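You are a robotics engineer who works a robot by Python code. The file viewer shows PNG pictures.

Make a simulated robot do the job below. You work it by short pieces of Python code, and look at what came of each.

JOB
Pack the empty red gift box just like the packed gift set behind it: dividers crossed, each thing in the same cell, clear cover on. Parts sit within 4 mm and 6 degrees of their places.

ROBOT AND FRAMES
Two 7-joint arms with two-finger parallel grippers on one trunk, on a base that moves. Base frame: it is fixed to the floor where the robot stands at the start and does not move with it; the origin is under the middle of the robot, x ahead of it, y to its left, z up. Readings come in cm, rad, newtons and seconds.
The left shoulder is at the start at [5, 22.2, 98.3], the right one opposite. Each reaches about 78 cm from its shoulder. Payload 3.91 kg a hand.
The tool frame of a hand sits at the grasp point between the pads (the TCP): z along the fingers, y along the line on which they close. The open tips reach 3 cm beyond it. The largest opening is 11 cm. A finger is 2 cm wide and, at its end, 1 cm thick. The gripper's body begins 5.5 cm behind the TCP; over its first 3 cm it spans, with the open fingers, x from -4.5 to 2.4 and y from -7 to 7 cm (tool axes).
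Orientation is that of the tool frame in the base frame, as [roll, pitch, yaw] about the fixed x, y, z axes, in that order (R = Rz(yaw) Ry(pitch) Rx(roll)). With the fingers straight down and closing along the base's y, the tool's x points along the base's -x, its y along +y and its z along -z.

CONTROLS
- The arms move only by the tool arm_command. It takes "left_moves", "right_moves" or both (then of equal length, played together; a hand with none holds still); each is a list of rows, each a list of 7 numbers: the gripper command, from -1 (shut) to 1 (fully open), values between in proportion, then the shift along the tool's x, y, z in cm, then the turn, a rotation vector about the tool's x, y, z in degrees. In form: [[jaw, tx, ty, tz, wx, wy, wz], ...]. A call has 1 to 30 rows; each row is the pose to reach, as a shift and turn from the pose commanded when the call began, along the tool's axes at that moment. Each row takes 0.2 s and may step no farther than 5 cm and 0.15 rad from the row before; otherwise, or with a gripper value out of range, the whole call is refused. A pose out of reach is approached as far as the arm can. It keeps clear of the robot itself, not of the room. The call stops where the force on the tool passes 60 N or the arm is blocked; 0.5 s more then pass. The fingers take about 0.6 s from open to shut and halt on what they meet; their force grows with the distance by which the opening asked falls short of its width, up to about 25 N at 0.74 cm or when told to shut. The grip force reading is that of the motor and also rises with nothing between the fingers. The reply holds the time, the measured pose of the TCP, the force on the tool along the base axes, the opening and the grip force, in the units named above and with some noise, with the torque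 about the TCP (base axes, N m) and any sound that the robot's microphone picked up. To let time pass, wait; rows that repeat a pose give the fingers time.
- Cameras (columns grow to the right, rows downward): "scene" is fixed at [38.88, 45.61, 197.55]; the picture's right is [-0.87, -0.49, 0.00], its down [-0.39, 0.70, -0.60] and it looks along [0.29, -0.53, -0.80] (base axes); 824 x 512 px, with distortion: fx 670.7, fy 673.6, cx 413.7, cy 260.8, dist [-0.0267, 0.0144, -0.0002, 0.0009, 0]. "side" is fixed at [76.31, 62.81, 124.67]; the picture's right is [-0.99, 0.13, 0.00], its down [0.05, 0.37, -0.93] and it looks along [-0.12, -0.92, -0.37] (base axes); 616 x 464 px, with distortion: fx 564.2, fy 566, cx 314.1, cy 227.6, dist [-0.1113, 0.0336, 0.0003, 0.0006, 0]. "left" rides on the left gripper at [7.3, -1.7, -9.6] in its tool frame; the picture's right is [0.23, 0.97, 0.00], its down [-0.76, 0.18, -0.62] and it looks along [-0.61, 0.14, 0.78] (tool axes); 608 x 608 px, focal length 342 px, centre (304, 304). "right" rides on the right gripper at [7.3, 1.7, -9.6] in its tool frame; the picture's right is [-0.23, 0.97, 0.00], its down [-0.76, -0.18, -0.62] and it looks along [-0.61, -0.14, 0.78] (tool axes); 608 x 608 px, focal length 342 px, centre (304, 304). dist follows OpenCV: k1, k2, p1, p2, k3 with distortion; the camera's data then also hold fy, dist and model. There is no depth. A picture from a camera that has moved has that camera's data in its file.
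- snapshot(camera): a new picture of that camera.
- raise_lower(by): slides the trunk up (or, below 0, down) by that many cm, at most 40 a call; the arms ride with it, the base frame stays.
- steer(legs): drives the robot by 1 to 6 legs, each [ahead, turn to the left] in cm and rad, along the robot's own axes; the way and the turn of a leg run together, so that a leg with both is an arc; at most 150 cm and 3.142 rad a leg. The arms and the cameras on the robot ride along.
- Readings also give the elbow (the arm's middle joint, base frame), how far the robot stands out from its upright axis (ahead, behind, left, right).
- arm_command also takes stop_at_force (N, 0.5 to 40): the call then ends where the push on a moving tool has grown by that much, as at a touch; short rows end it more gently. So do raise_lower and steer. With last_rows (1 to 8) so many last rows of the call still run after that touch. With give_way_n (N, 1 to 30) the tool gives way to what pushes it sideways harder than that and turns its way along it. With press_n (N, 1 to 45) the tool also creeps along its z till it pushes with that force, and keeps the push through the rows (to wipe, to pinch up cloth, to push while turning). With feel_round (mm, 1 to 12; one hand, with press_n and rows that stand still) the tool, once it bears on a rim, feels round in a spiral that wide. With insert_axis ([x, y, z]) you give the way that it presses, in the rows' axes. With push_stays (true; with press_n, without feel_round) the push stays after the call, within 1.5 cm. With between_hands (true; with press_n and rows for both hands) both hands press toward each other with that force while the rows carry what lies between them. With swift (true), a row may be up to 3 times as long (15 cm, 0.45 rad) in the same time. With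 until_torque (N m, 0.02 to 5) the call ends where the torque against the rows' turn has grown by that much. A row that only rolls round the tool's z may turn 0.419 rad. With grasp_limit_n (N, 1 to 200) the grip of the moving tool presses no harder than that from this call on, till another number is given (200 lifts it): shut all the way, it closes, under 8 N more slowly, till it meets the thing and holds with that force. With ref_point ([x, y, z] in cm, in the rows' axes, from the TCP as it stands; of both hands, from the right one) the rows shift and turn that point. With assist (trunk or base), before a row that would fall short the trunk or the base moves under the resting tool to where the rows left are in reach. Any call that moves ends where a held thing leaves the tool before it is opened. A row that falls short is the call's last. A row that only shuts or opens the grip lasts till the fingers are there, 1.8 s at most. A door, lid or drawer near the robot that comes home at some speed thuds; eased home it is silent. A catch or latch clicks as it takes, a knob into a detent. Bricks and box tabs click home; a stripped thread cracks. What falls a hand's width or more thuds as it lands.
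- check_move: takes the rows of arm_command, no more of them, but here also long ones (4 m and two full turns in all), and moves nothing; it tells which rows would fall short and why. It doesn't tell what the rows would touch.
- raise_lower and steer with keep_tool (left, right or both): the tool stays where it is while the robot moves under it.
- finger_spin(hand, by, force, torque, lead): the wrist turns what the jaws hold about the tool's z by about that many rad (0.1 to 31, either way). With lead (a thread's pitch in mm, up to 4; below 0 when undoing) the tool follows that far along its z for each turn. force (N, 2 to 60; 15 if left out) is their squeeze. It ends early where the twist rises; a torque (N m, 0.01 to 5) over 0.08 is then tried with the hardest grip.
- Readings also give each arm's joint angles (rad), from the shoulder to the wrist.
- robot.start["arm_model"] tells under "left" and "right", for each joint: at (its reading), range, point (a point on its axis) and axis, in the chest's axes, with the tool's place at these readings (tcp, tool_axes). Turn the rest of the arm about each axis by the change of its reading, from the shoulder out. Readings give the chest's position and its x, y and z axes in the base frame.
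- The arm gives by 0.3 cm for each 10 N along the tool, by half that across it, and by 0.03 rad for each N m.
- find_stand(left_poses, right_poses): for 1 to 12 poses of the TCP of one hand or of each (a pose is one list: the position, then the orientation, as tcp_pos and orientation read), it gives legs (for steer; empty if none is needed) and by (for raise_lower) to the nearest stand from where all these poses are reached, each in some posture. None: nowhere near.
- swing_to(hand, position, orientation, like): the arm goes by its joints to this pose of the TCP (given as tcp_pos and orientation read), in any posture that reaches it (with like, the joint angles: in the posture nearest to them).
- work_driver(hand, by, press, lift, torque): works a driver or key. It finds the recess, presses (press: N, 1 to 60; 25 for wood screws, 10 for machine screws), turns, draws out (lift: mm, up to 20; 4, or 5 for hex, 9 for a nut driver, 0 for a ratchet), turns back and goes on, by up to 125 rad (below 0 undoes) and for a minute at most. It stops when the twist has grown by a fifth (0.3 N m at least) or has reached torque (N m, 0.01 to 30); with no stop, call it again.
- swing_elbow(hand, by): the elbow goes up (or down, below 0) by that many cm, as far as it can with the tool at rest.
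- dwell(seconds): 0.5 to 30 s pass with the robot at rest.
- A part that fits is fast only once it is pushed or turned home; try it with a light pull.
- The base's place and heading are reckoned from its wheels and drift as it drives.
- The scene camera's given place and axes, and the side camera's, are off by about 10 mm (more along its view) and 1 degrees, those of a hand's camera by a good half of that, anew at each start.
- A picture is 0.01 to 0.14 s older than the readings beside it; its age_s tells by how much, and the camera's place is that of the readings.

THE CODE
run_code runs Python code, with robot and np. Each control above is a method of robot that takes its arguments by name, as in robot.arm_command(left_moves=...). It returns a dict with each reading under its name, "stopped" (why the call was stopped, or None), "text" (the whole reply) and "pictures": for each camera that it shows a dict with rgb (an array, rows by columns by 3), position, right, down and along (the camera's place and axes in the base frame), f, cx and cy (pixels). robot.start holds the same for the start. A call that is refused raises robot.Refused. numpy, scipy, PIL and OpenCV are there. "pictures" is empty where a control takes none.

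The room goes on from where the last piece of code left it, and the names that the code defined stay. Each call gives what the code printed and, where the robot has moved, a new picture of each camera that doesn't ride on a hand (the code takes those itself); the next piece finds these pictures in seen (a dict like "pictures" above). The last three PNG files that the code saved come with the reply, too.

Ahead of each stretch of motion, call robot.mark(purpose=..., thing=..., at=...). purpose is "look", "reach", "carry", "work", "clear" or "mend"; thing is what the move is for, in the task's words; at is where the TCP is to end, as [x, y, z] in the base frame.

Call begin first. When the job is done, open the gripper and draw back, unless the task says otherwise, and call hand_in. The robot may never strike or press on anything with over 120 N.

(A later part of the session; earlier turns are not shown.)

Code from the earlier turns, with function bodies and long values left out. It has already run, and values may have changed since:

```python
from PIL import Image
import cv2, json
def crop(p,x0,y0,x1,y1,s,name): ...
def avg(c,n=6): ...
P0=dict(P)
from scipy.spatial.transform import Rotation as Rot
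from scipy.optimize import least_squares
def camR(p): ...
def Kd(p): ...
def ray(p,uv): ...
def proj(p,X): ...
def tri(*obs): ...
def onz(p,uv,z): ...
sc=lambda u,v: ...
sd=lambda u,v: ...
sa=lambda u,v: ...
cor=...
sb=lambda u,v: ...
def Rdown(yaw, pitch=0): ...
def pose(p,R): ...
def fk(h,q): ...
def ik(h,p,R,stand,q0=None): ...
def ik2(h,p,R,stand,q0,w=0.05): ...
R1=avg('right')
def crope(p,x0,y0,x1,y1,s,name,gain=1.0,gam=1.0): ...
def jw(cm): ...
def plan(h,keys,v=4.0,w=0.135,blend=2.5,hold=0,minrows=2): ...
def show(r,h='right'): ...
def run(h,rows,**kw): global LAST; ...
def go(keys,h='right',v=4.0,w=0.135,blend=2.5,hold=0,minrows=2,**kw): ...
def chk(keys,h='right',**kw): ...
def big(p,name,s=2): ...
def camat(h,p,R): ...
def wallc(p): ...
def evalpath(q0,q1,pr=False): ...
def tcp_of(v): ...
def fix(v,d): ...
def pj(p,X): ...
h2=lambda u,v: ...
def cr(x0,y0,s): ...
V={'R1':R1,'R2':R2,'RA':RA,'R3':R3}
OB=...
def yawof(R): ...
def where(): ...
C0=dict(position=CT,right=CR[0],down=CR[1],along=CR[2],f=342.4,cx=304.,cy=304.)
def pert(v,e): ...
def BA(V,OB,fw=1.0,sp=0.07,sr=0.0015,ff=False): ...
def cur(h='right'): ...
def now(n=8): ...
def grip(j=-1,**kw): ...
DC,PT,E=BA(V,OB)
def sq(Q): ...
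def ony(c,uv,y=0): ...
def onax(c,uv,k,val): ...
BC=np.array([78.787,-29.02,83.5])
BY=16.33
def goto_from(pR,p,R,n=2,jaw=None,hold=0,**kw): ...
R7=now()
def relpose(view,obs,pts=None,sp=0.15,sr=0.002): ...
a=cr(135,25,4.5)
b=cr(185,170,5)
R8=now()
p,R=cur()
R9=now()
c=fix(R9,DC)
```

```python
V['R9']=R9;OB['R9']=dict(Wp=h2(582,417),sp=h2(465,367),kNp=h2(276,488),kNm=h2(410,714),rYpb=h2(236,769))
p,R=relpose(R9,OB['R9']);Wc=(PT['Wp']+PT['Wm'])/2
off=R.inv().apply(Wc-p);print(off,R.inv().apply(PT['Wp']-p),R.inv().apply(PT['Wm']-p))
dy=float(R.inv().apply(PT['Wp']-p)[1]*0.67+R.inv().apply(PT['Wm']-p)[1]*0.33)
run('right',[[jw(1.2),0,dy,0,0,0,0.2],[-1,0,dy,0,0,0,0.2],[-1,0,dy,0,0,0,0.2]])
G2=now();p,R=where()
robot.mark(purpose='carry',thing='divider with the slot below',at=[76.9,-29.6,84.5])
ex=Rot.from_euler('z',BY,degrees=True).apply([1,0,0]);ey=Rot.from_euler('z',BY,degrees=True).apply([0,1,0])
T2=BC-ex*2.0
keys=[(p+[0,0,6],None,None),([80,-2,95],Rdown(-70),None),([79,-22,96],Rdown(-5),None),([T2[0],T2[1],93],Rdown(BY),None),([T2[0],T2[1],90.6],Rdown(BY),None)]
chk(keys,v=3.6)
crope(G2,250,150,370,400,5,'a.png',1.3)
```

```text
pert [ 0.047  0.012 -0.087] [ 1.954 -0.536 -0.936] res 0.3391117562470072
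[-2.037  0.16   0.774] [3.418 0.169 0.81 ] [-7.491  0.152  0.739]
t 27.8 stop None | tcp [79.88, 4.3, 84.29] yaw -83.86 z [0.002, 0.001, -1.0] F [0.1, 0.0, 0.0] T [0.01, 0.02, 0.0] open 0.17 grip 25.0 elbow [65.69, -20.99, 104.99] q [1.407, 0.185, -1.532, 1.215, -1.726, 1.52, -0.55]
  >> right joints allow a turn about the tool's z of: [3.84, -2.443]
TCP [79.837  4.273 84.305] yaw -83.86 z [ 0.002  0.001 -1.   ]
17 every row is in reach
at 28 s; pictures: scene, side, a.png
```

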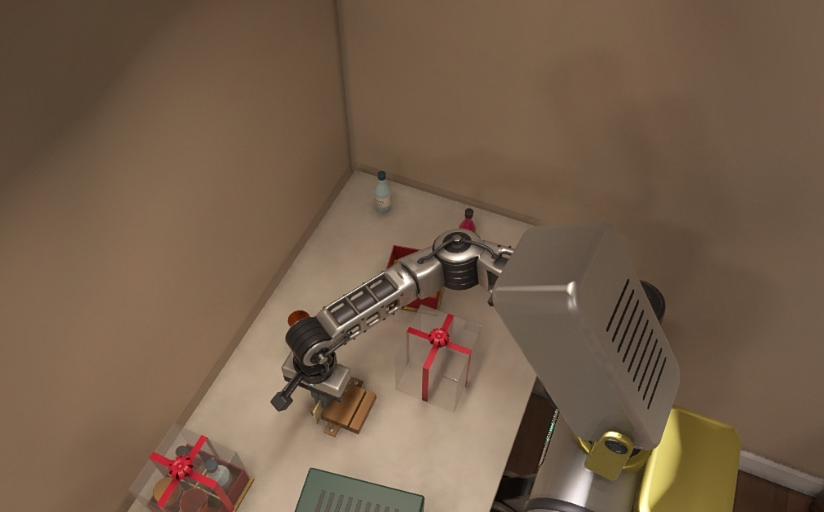

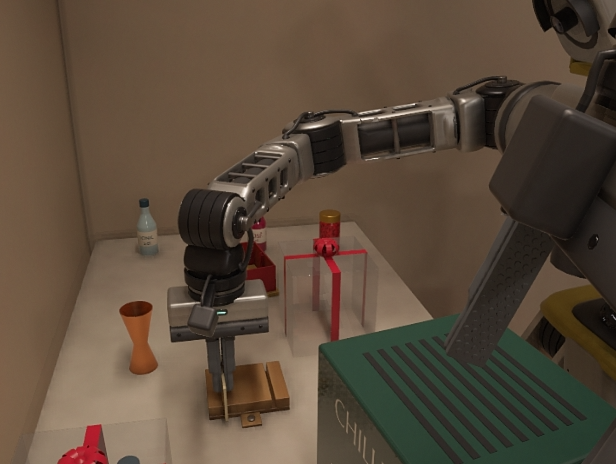

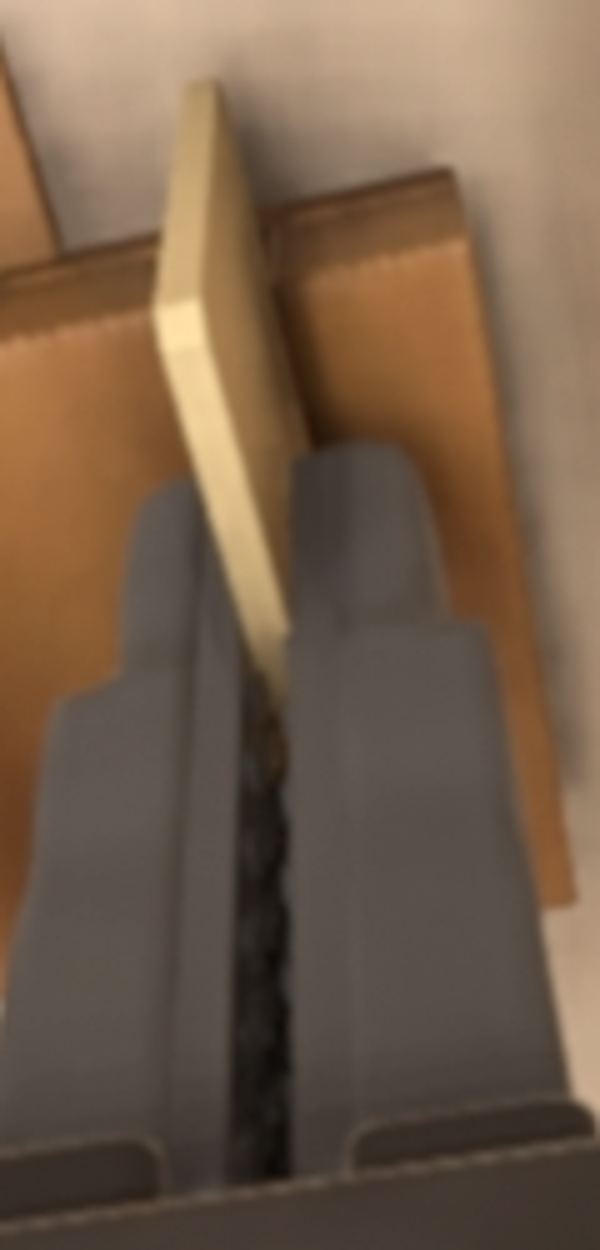

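```python
go(keys,v=3.6,hold=1)
where();R10=now();big(R10,'r.png')
```

```text
t 31.7 stop None | tcp [76.8, -29.57, 90.58] yaw 16.13 z [0.001, -0.001, -1.0] F [-0.3, -0.9, -0.5] T [0.0, -0.04, -0.04] open 0.17 grip 25.4 elbow [52.47, -45.15, 108.44] q [1.438, 1.155, -1.405, 1.71, -1.621, 1.621, -2.777]
  >> right joints allow a turn about the tool's z of: [5.76, -0.175]
TCP [ 76.728 -29.565  90.61 ] yaw 16.15 z [ 0.003 -0.003 -1.   ]
at 32 s; pictures: scene, side, r.png
```

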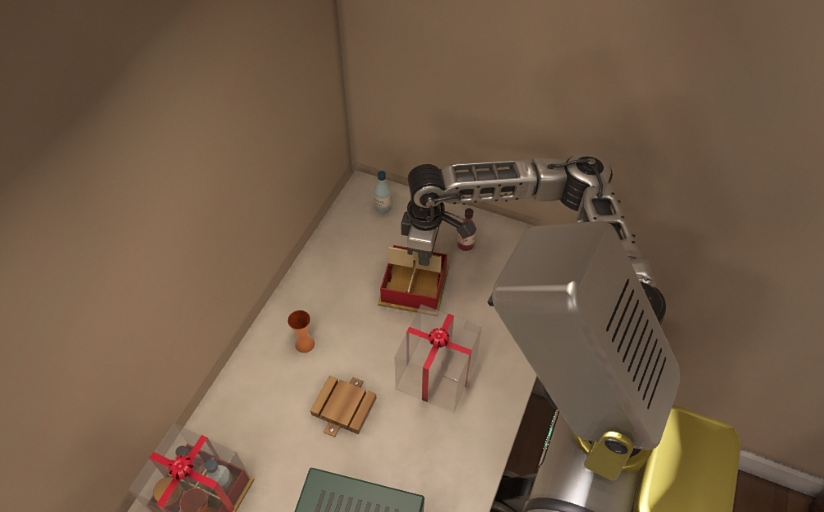

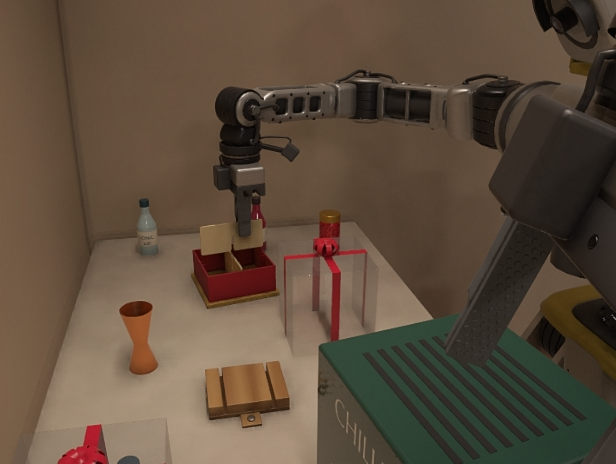

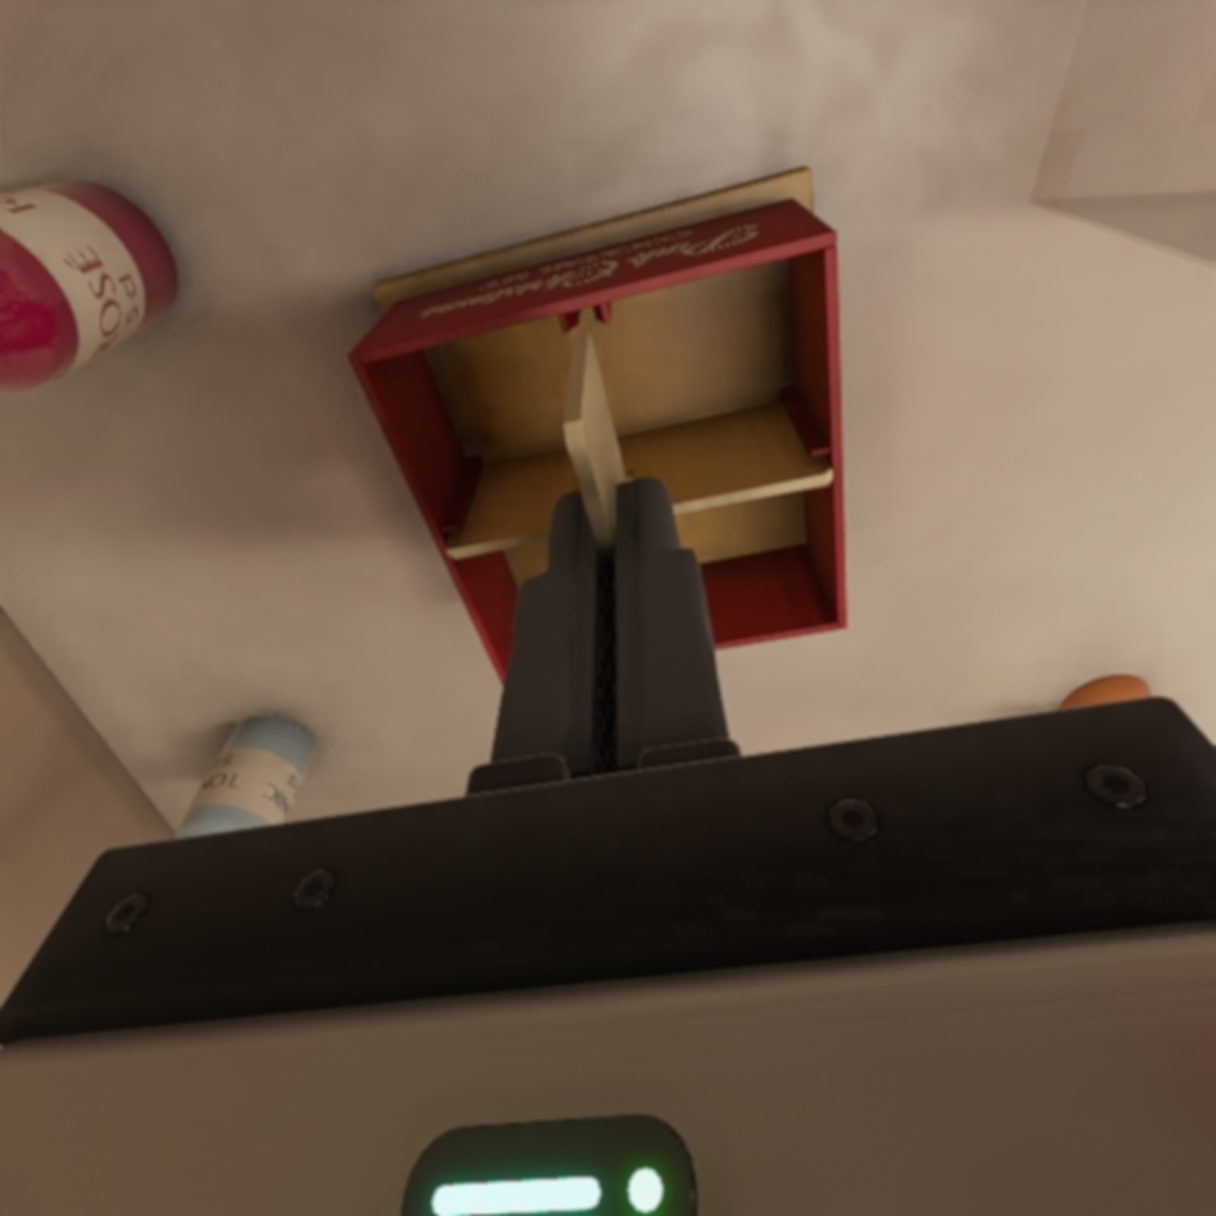

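```python
crope(R10,165,75,435,215,5,'a.png',1.7);crope(R10,210,190,435,345,5,'b.png',1.7);crope(R10,260,140,320,240,12,'c.png',1.6)
```

```text
at 32 s; pictures: a.png, b.png, c.png
```

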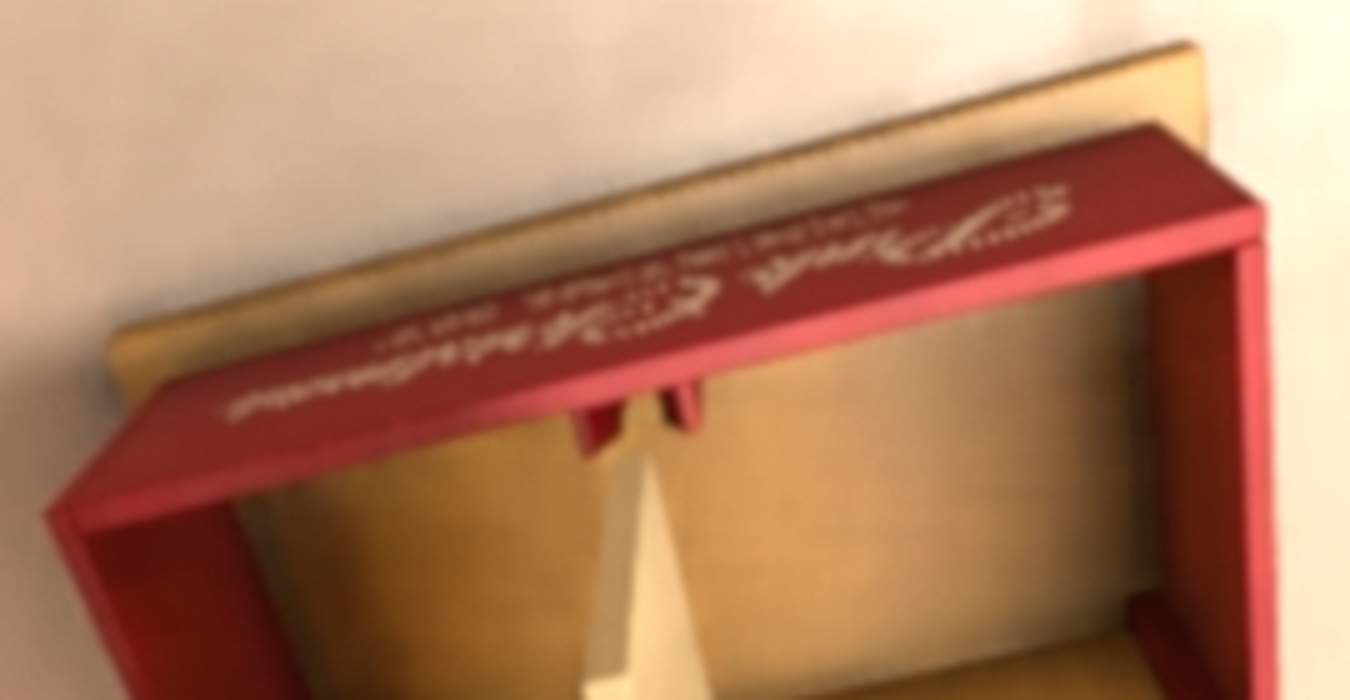

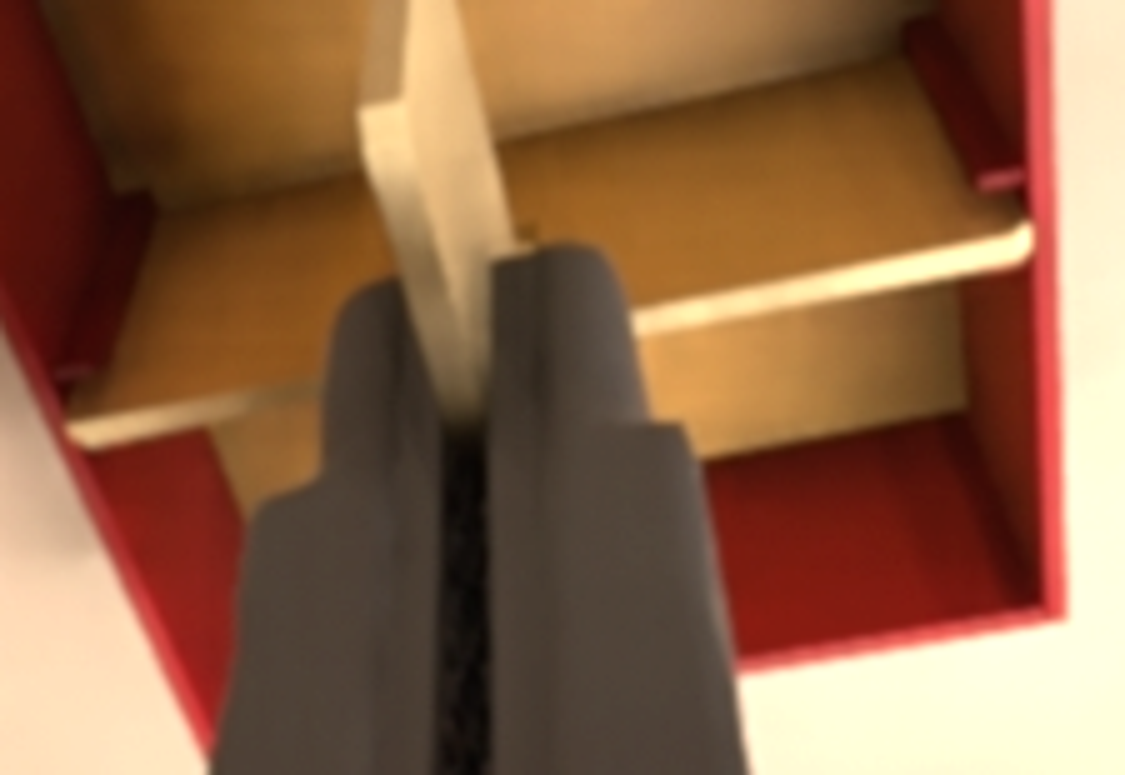

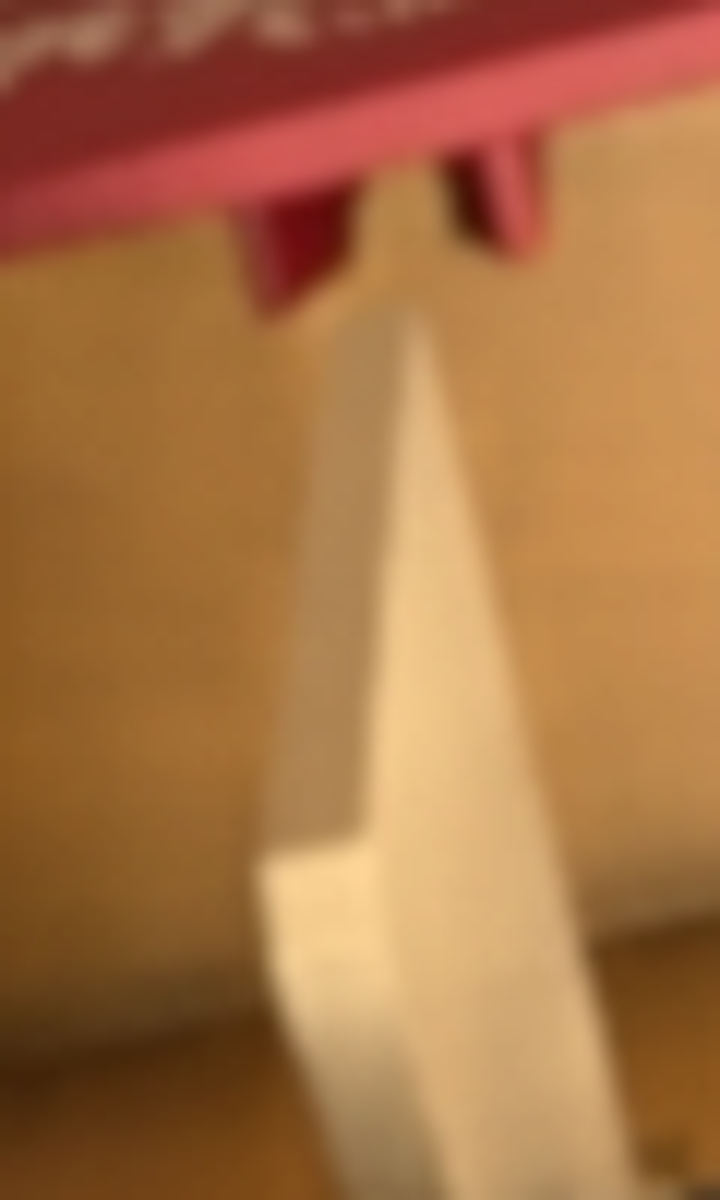

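```python
a=cr(165,75,5);b=cr(210,190,5);cc=cr(260,140,12)
V['R10']=R10;OB['R10']=dict(B=a(44,513),C=a(1269,207),D=b(1069,618),plC=a(1201,46))
p,R=relpose(R10,OB['R10']);print(p,yawof(R),R.as_matrix()[:,2]);print('box centre in tool',R.inv().apply(BC-p))
DC,PT,E=BA(V,OB);print(sq(PT),E['R10'])
c=fix(pert(R10,E['R10']),DC);p,R=c['T'];ct=fix(C0,DC);BC=sq(PT)[0];BY=np.mean(sq(PT)[1:3])
print(p,yawof(R),R.as_matrix()[:,2],'box centre in tool',R.inv().apply(BC-p))
c9=fix(pert(R9,E['R9']),DC);print('W in tool at R9',[c9['T'][1].inv().apply(PT[k]-c9['T'][0]) for k in ['Wp','Wm']])
g=cr(250,150,5)
print('at grip',onax(ct,g(178,298),2,0.82),onax(ct,g(200,80),2,5.6))
print('now',onax(ct,cc(315,850),2,0.82),onax(ct,cc(378,315),2,5.6))
print('U top',onz(c,b(90,436),83.6)-BC,onz(c,b(1012,252),83.6)-BC, [Rot.from_euler('z',-BY,degrees=True).apply(onz(c,uv,83.6)-BC) for uv in [b(90,436),b(1012,252)]])
```

```text
pert [ 0.042  0.001 -0.066] [ 0.798 -0.27  -0.27 ] res 0.5092241042891885
[ 76.769 -29.564  90.543] 16.138726644132092 [ 0.003 -0.002 -1.   ]
box centre in tool [-2.072 -0.021  7.049]
d [ 0.364 -0.082 -0.097] [ 0.2   -0.039  0.102] sd [0.035 0.024 0.106] [0.072 0.085 0.087] fing,f [0.952 3.004 0.069 0.   ] rms 0.8195471510257925 max 3.3047928978489187
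(array([ 78.791, -29.029,  83.518]), np.float64(16.38024437691274), np.float64(16.339752809198085), np.float64(11.565678733051108), np.float64(11.579386484514945)) [ 0.034 -0.007 -0.03  -0.    -0.    -0.   ]
[ 76.761 -29.572  90.58 ] 16.133789504473626 [ 0.003 -0.003 -1.   ] box centre in tool [-2.086 -0.019  7.067]
W in tool at R9 [array([3.419, 0.165, 0.805]), array([-7.493,  0.15 ,  0.752])]
at grip [ 3.417 -0.018  0.82 ] [ 3.356 -0.061  5.6  ]
now [ 3.372 -0.008  0.82 ] [ 3.331 -0.001  5.6  ]
U top [ 1.73  -5.064  0.082] [-1.253  5.136  0.082] [array([ 0.233, -5.346,  0.082]), array([0.245, 5.281, 0.082])]
at 32 s; pictures: none, as the robot has not moved
```

```python
ex=Rot.from_euler('z',BY,degrees=True).apply([1,0,0]);ey=Rot.from_euler('z',BY,degrees=True).apply([0,1,0])
T2=BC-ex*2.03
d0=R.inv().apply(np.r_[T2[:2],89.7]-p);w=np.degrees((R.inv()*Rdown(BY)).as_rotvec())
rows=[[-1]+[float(x) for x in np.r_[R.inv().apply(np.r_[T2[:2],z]-p),w]] for z in np.arange(90.08,83.8,-0.48)]
run('right',rows,stop_at_force=6)
where();R11=now();big(R11,'r.png')
```

```text
t 33.4 stop stopped in row 6 (right hand): the force on the tool changed by as much as was asked; the commanded pose now lies on the row's line, as far along as the tool got | tcp [76.86, -29.6, 88.96] yaw 16.13 z [0.003, 0.001, -1.0] F [-0.5, 0.0, -0.7] T [-0.03, -0.04, 0.01] open 0.17 grip 24.5 elbow [52.64, -45.36, 108.06] q [1.401, 1.155, -1.414, 1.705, -1.641, 1.578, -2.78]
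  >> right joints allow a turn about the tool's z of: [5.76, -0.175]
  >> stopped in row 6 (right hand): the force on the tool changed by as much as was asked; the commanded pose now lies on the row's line, as far along as the tool got
TCP [ 76.792 -29.601  88.984] yaw 16.10 z [ 0.005  0.    -1.   ]
at 33 s; pictures: scene, side, r.png
```

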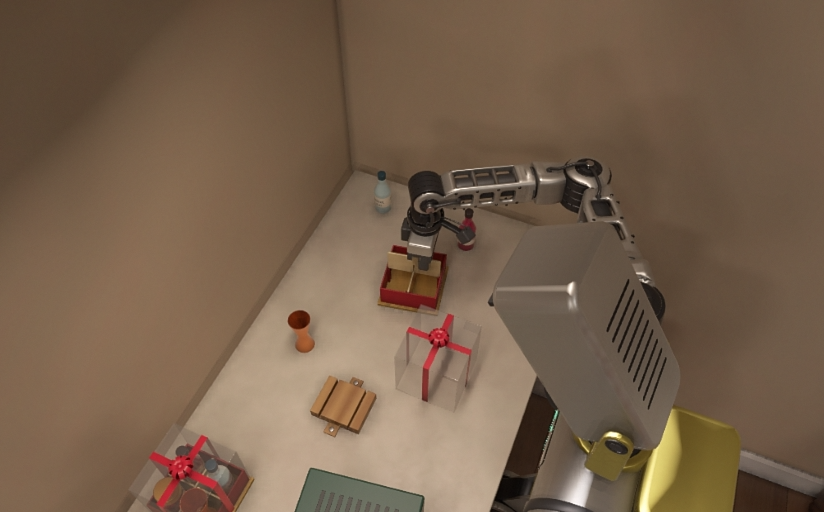

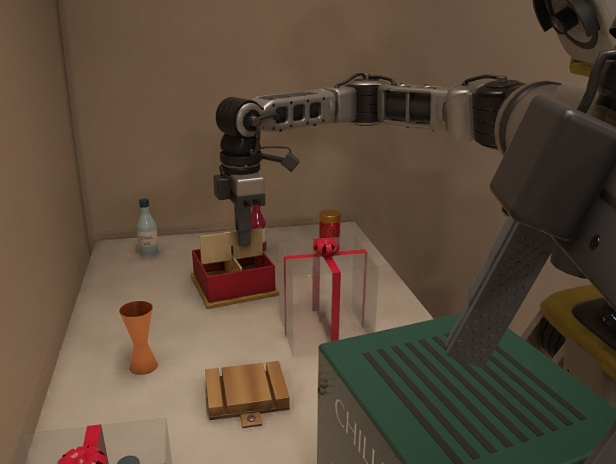

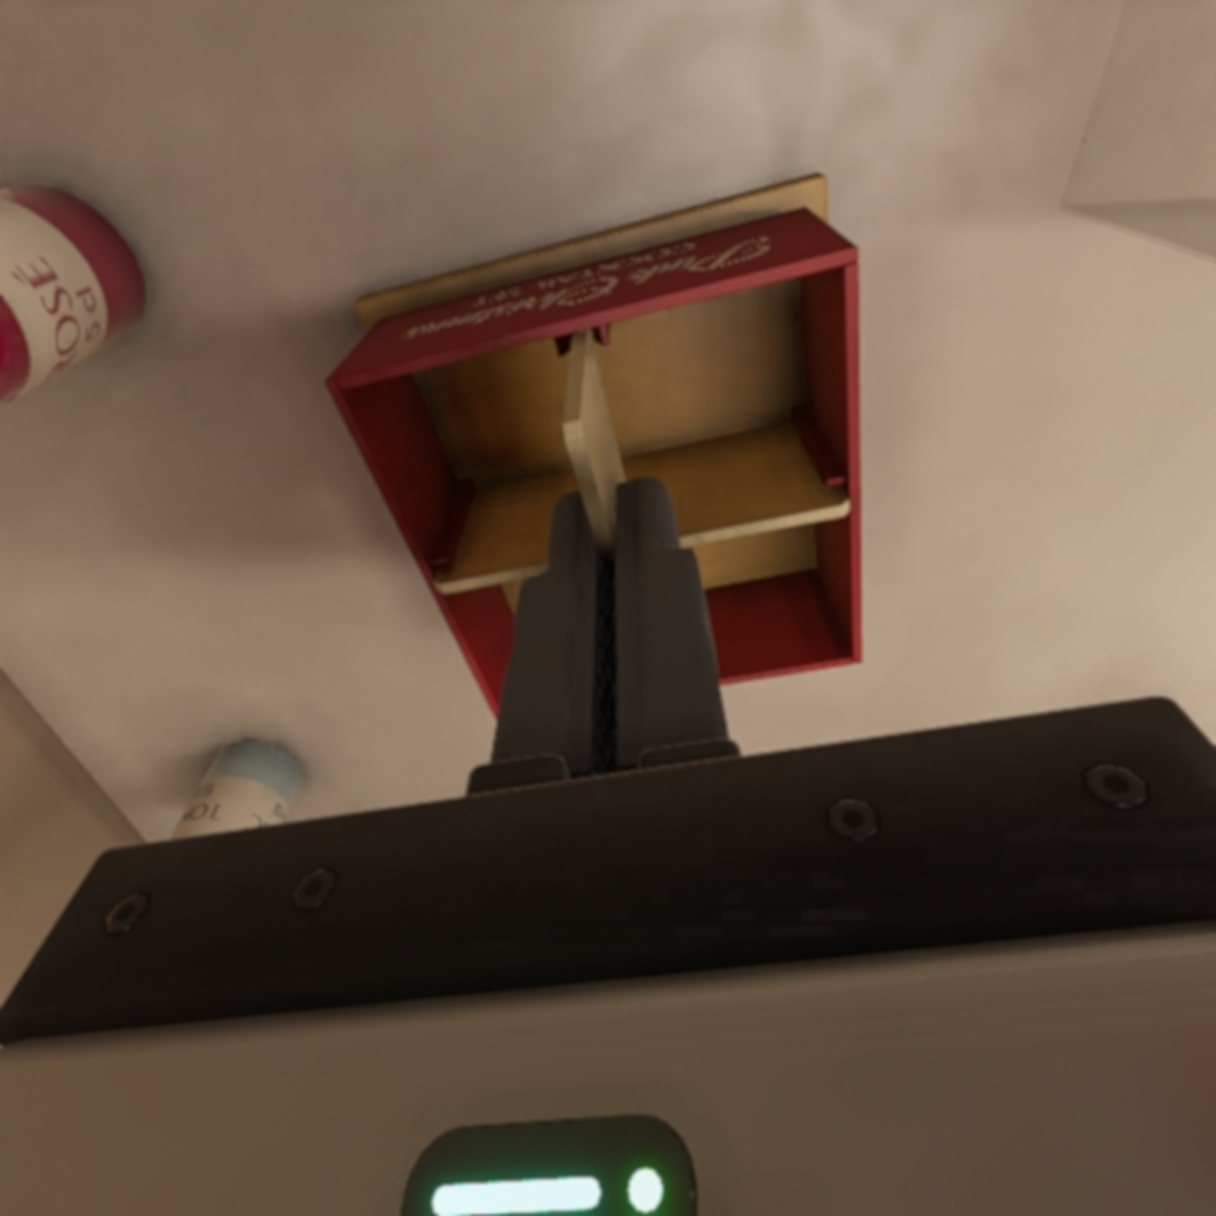

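```python
S2=avg('side',12);S3=avg('scene',12)
crope(S2,185,220,290,310,12,'a.png',1.6);crope(S3,372,235,455,315,14,'b.png',1.5);crope(R11,195,140,445,360,5.5,'c.png',1.7)
```

```text
at 33 s; pictures: a.png, b.png, c.png
```

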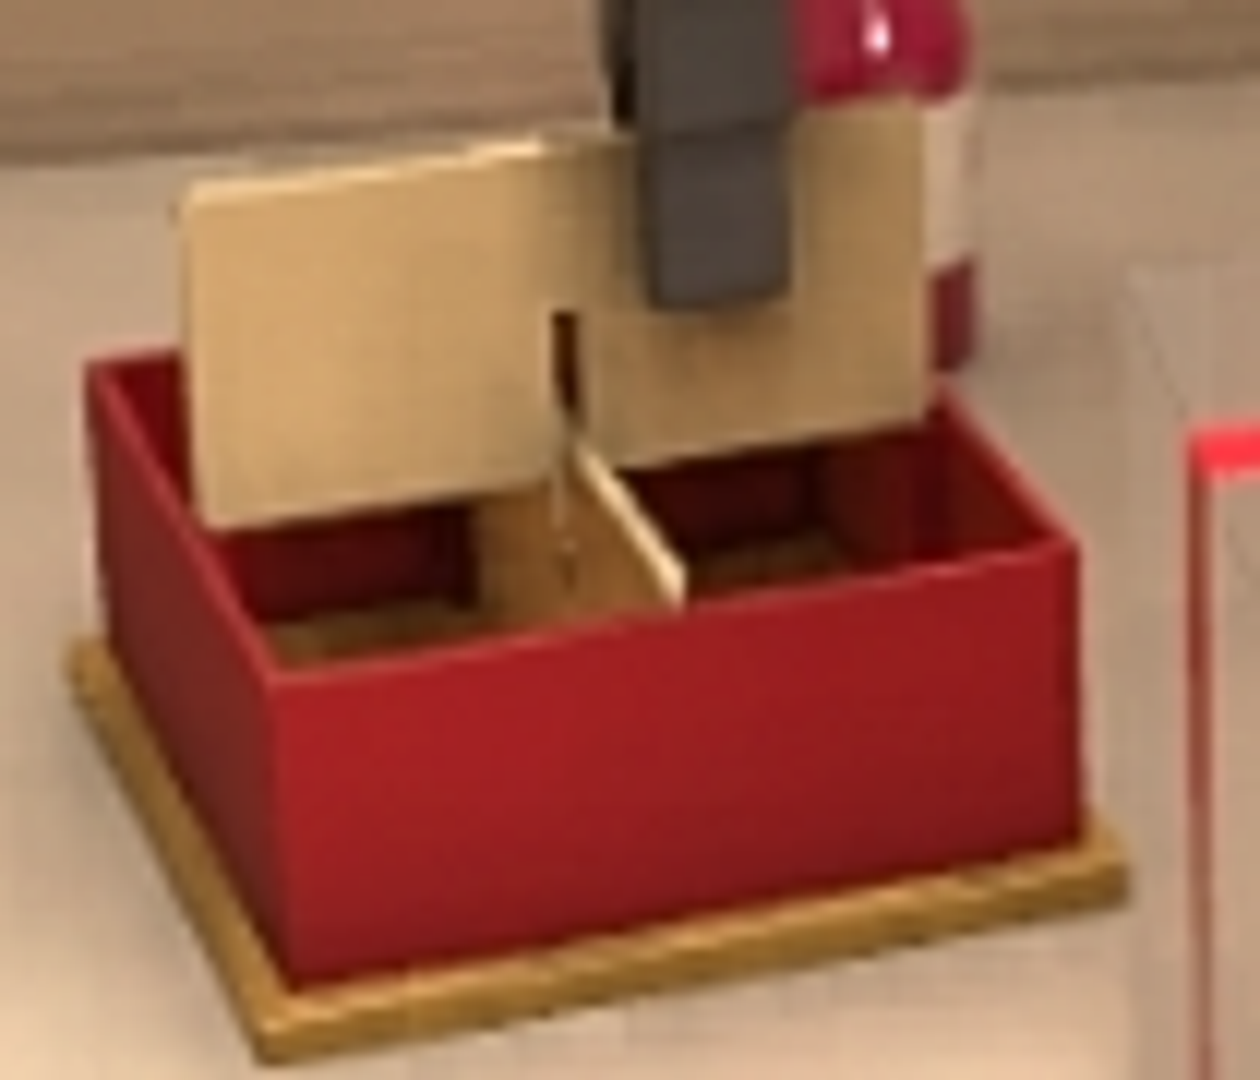

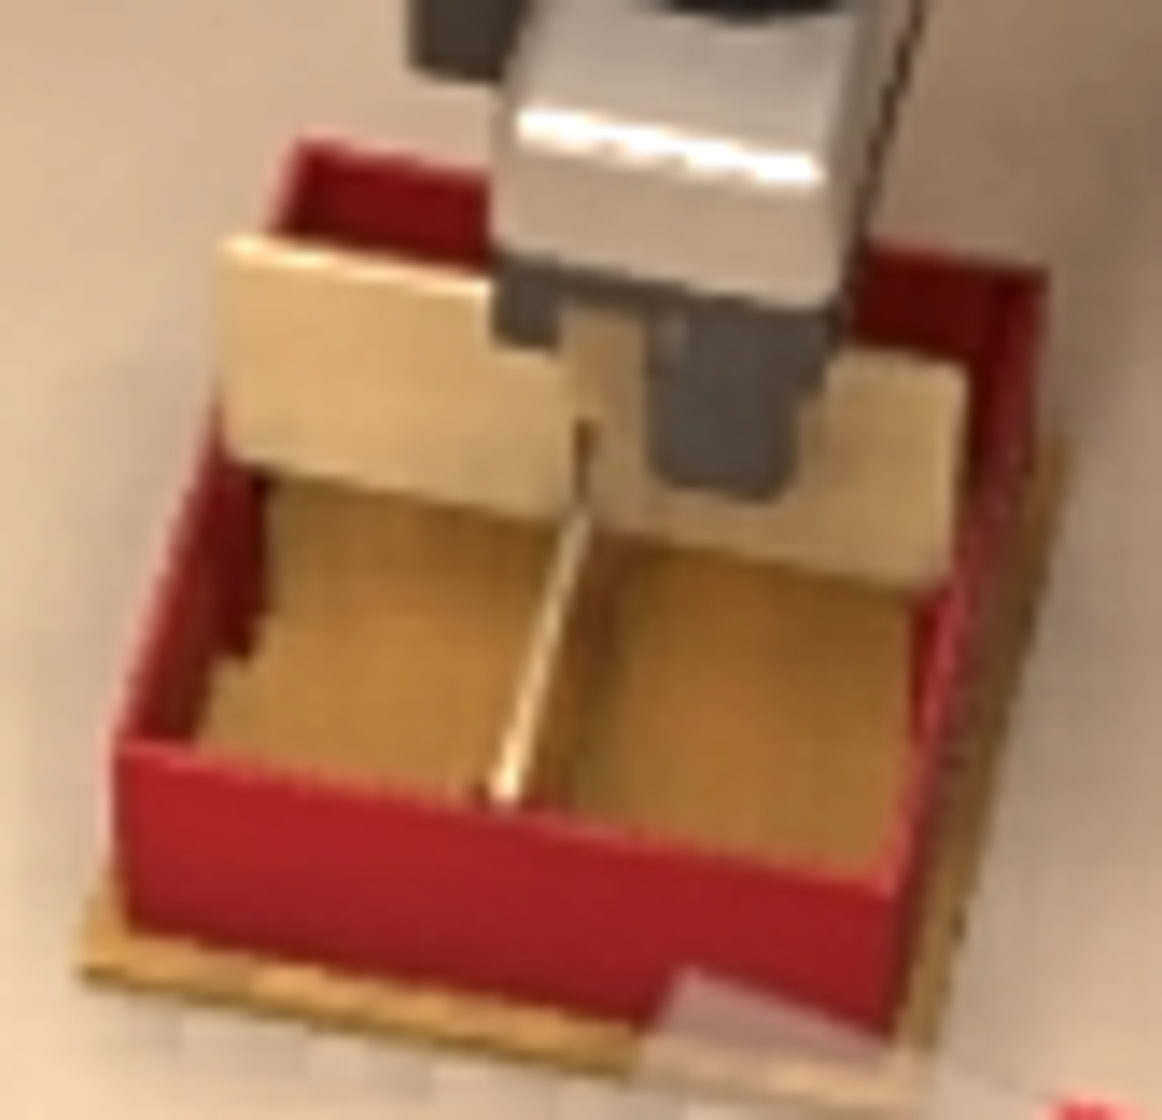

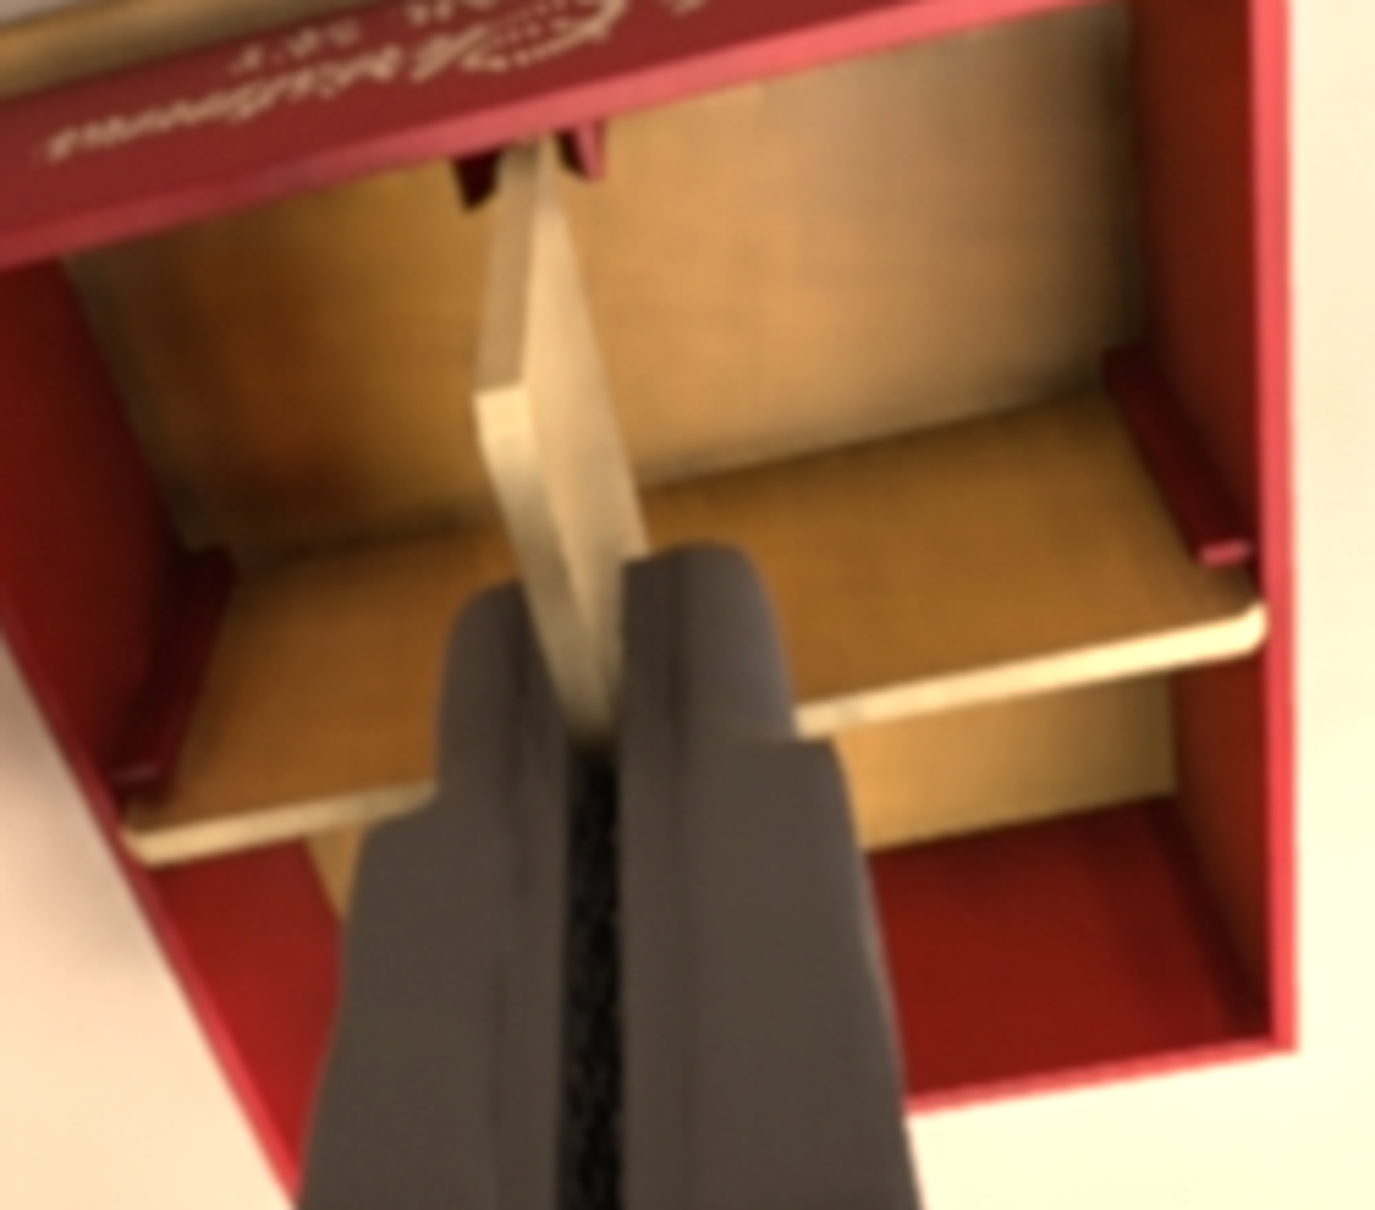

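```python
def shift(pa,pb,x0,y0,x1,y1):
    A=cv2.cvtColor(pa['rgb'],cv2.COLOR_RGB2GRAY).astype(np.float32);B=cv2.cvtColor(pb['rgb'],cv2.COLOR_RGB2GRAY).astype(np.float32)
    M=np.array([[1,0,x0],[0,1,y0]],np.float32)
    cc_,M=cv2.findTransformECC(A[y0:y1,x0:x1],B,M,cv2.MOTION_TRANSLATION,(3,100,1e-6),None,1);return M[0,2]-x0,M[1,2]-y0,cc_
print('side',shift(P0['side'],S2,200,295,222,312),shift(P0['side'],S2,268,284,281,300),'rack',shift(P0['side'],S2,240,410,265,430))
print('scene',shift(P0['scene'],S3,374,292,392,310),'jar',shift(P0['scene'],S3,510,240,542,285))
s12=cr(185,220,12)
obs=dict(A=s12(85,362),C=s12(1080,540),D=s12(275,685),plC=s12(1130,868))
X=np.array([PT[k] for k in obs]);uv=np.array(list(obs.values()))
def pcam(v,e):
    o=dict(v);M=Rot.from_rotvec(e[3:]).apply(camR(v));o.update(position=v['position']+e[:3],right=M[0],down=M[1],along=M[2]);return o
s=least_squares(lambda e:np.r_[(proj(pcam(S2,e),X)-uv).ravel()/0.2,e[:3]/1.5,e[3:]/0.02],np.zeros(6),x_scale='jac');SC=pcam(S2,s.x);print(s.x,s.fun[:8]*0.2)
Rb=Rot.from_euler('z',BY,degrees=True)
def onbox(c,uv,k,val):
    o,v=ray(c,uv);o=Rb.inv().apply(o-BC);v=Rb.inv().apply(v);return o+v*(val-o[k])/v[k]
for n,uv in [('farTop',(183,200)),('farBot',(196,515)),('farBot2',(215,530)),('nearTop',(922,110)),('nearBot',(928,405)),('slotTopL',(553,313)),('slotTopR',(581,313)),('bot',(400,508)),('bot',(750,450))]: print(n,onbox(SC,s12(*uv),1,0.15))
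print('U end',onbox(SC,s12(678,572),1,5.3))
c11=cr(195,140,5.5)
ob=dict(B=h2(325,382),C=h2(858,248),D=c11(1299,1051),plC=h2(825,177))
p,R=relpose(R11,ob);print(p,yawof(R),'box centre in tool',R.inv().apply(BC-p))
print('W near top',onax(ct,c11(500,392),2,0.82))
c=fix(dict(R11,T=(p,R)),DC);print([onbox(c,c11(*uv),2,0.15) for uv in [(155,850),(1243,640)]])
print('ribs',[onbox(c,c11(*uv),1,y) for uv,y in [((1225,550),5.3),((135,773),-5.3)]],[onbox(c,c11(*uv),0,-5.1) for uv in [(468,207),(597,178)]])
```

```text
side (np.float32(-0.5062256), np.float32(0.23754883), 0.9938196058548676) (np.float32(-0.5259094), np.float32(0.057495117), 0.9901251144463818) rack (np.float32(-0.041397095), np.float32(-0.022735596), 0.9873272382201435)
scene (np.float32(-0.5885925), np.float32(-0.056915283), 0.9962567728083006) jar (np.float32(-8.286682), np.float32(2.3237457), 0.48197923794124276)
[ 0.807 -1.634 -0.51  -0.006  0.018  0.   ] [-0.04   0.063 -0.017  0.61  -0.133 -0.152  0.194 -0.52 ]
farTop [5.399 0.15  4.805]
farBot [5.494 0.15  0.007]
farBot2 [ 5.236  0.15  -0.271]
nearTop [-5.474  0.15   4.578]
nearBot [-5.481  0.15  -0.088]
slotTopL [0.154 0.15  2.273]
slotTopR [-0.26   0.15   2.208]
bot [ 2.535  0.15  -0.387]
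bot [-2.726  0.15  -0.354]
U end [-0.066  5.3    0.418]
pert [-0.038  0.015 -0.066] [-0.508  1.767 -1.964] res 0.35241873419104763
[ 76.754 -29.586  88.919] 15.990658757120121 box centre in tool [-2.094 -0.02   5.407]
W near top [ 3.36  -0.023  0.82 ]
[array([ 0.189, -5.29 ,  0.15 ]), array([0.231, 5.296, 0.15 ])]
ribs [array([-0.388,  5.3  , -0.435]), array([-0.499, -5.3  , -0.23 ])] [array([-5.1  , -0.546, -0.111]), array([-5.1  ,  0.513, -0.049])]
at 33 s; pictures: none, as the robot has not moved
```

```python
rows=[[-1]+[float(x) for x in np.r_[R.inv().apply([0,0,-dz]),0,0,0]] for dz in np.arange(0.45,5.0,0.45)]
run('right',rows,stop_at_force=8)
where();R12=now();big(R12,'r.png')
```

```text
t 36.4 stop stopped in row 11 (right hand): the force on the tool changed by as much as was asked; the commanded pose now lies on the row's line, as far along as the tool got | tcp [77.06, -29.7, 84.46] yaw 16.13 z [0.003, 0.001, -1.0] F [-0.3, 0.1, 1.0] T [-0.05, 0.03, 0.01] open 0.17 grip 25.0 elbow [52.63, -45.21, 106.19] q [1.314, 1.14, -1.443, 1.679, -1.691, 1.475, -2.787]
  >> right joints allow a turn about the tool's z of: [5.76, -0.175]
  >> stopped in row 11 (right hand): the force on the tool changed by as much as was asked; the commanded pose now lies on the row's line, as far along as the tool got
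TCP [ 76.952 -29.664  84.414] yaw 16.09 z [ 0.004  0.    -1.   ]
at 36 s; pictures: scene, side, r.png
```

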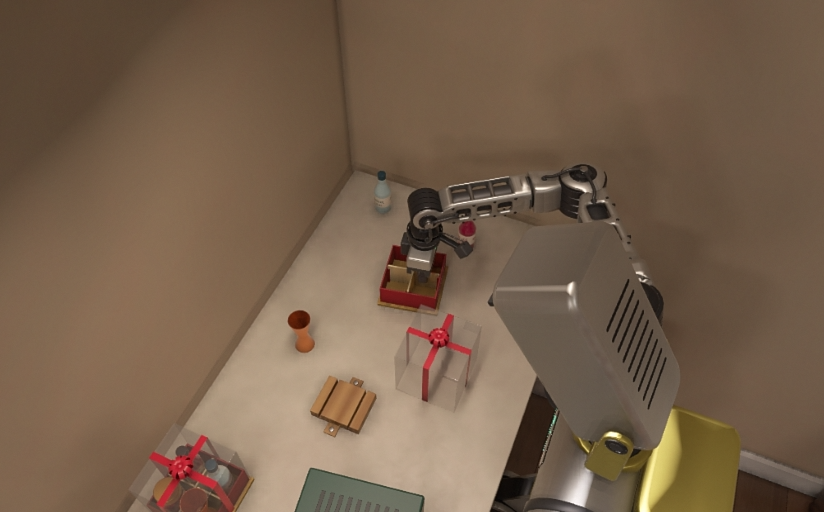

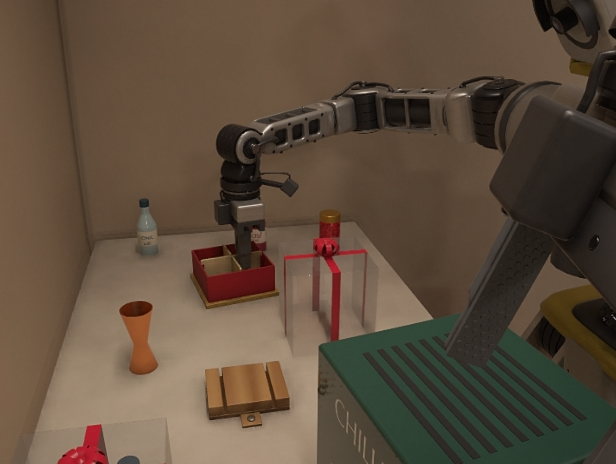

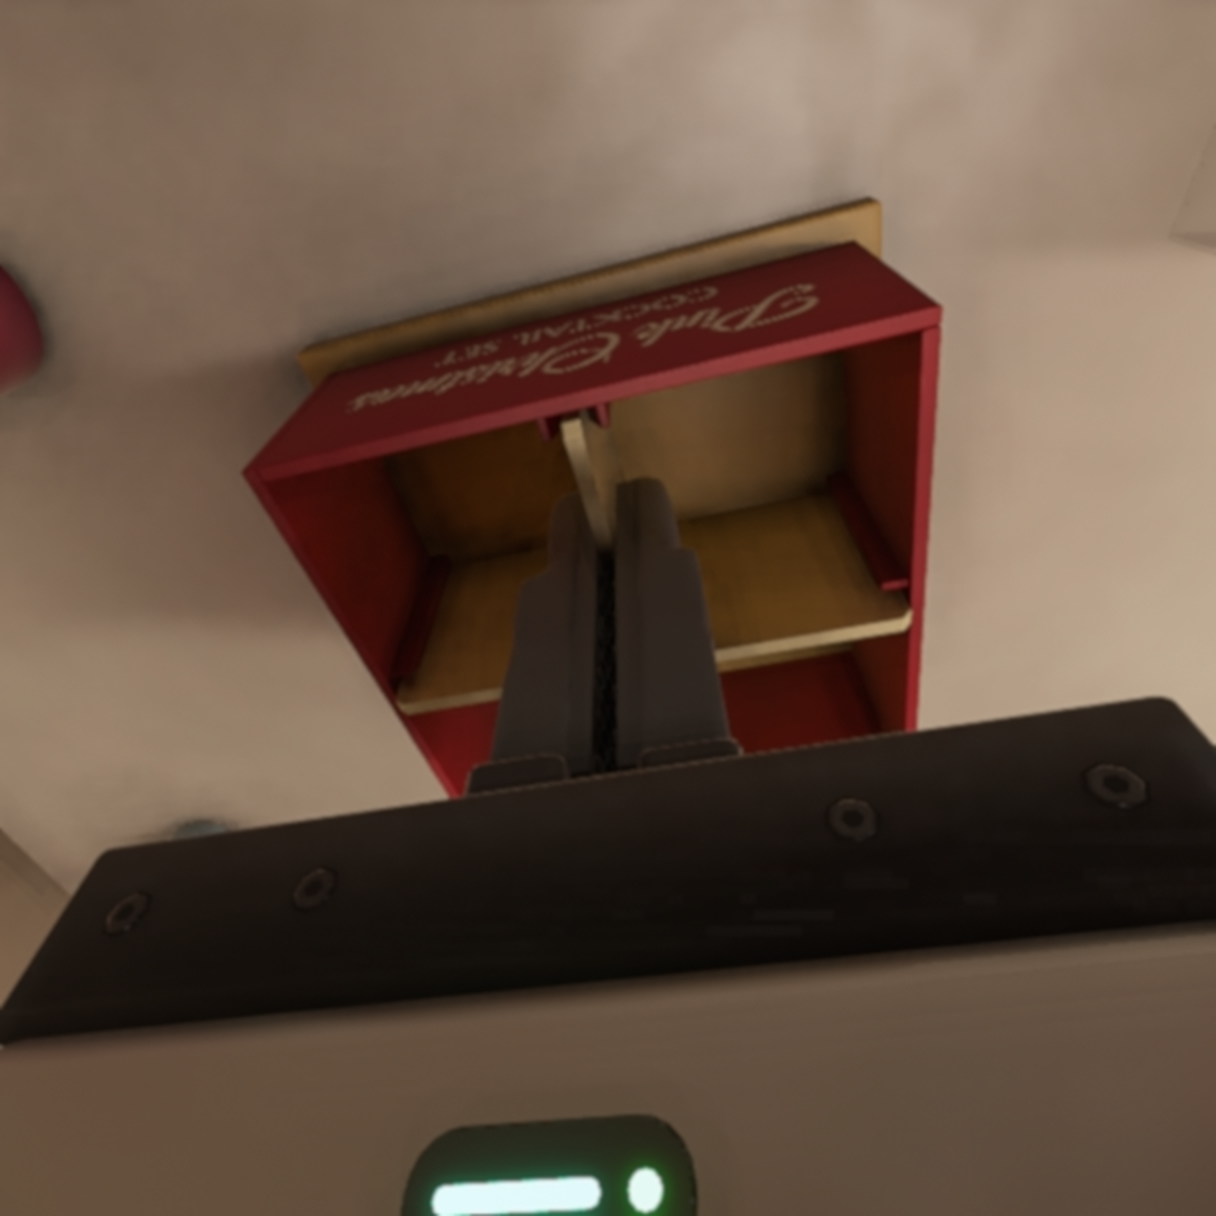

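```python
mp=dict(A='A',B='B',C='C',D='D',d1far='Wm',d1near='Wp',d2far='Um',d2near='Up',d2slot='Us',screw='sp')
mp.update({'ribY+':'rYp','ribX+':'rXp','ribX-':'rXm','ribY-':'rYm'})
FC={};FE={}
for i,cn in enumerate(['scene','side']):
    X=np.array([PT[mp[k]] for k in mp]);uv=np.array([cor[k][i] for k in mp])
    s=least_squares(lambda e:np.r_[(proj(pcam(P0[cn],e),X)-uv).ravel()/0.35,e[:3]/1.5,e[3:]/0.02],np.zeros(6),x_scale='jac',loss='soft_l1');FE[cn]=s.x;FC[cn]=pcam(P0[cn],s.x);print(cn,s.x,np.round(s.fun[:-6]*0.35,1))
def CV(n): return fix(pert(V[n],E[n]),DC)
def montage(items,name,W=1400):
    ims=[]
    for p,x0,y0,x1,y1,s_ in items:
        a=np.clip(p['rgb'][y0:y1,x0:x1]*1.3,0,255).astype(np.uint8);ims.append(Image.fromarray(a).resize((int((x1-x0)*s_),int((y1-y0)*s_)),Image.BICUBIC))
    M=Image.new('RGB',(sum(i.width for i in ims),max(i.height for i in ims)));x=0
    for i in ims: M.paste(i,(x,0));x+=i.width
    M.save(name)
print('jar',tri((FC['scene'],cor['jar'][0]),(FC['side'],cor['jar'][1]),(CV('R2'),OB['R2']['jar']),(CV('RA'),OB['RA']['jar'])))
print('rose',tri((FC['scene'],cor['rose'][0]),(FC['side'],cor['rose'][1]),(CV('R2'),OB['R2']['rose']),(CV('R1'),OB['R1']['rose'])))
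print('tonic',tri((FC['scene'],cor['tonic'][0]),(FC['side'],cor['tonic'][1]),(CV('R2'),OB['R2']['tonic']),(CV('R1'),OB['R1']['tonic'])))
print('jig',tri((FC['scene'],cor['jigtop'][0]),(FC['side'],cor['jigtop'][1]),(CV('RA'),OB['RA']['jig'])))
montage([(P0['side'],125,190,170,265,8),(P0['side'],235,190,280,265,8),(P0['side'],310,200,350,265,8),(P0['side'],112,295,167,382,8)],'a.png')
montage([(R1,0,15,120,100,5),(R1,80,180,165,265,6)],'b.png')
```

```text
scene [-0.158 -1.296 -1.772 -0.006 -0.003 -0.006] [ 0.   0.  -0.3 -0.3 -0.4  0.2  0.3  0.1  0.1 -0.2 -0.5 -0.2  0.7 -0.6  0.   0.7  0.3 -0.1  0.   0.3 -0.3 -0.2 -0.  -0.1 -0.1  0.3  0.3  0.1]
side [-0.249 -1.048 -0.406 -0.008  0.009  0.01 ] [ 0.2 -0.1 -0.4 -0.  -0.   0.1  0.6  0.  -0.4 -0.2  0.1 -0.1 -0.3 -0.2  0.1  0.4 -0.6 -0.7  0.4  0.5  0.2 -0.  -0.1  0.2 -0.4 -0.4  0.6  0.4]
jar (array([ 59.544, -43.168,  86.08 ]), [0.05, 0.1, 0.11, 0.15])
rose (array([ 74.069, -44.515,  89.307]), [0.06, 0.17, 0.06, 0.22])
tonic (array([ 95.975, -45.237,  89.21 ]), [0.11, 0.25, 0.09, 0.27])
jig (array([91.301, -5.891, 87.088]), [0.09, 0.05, 0.07])
at 36 s; pictures: a.png, b.png
```

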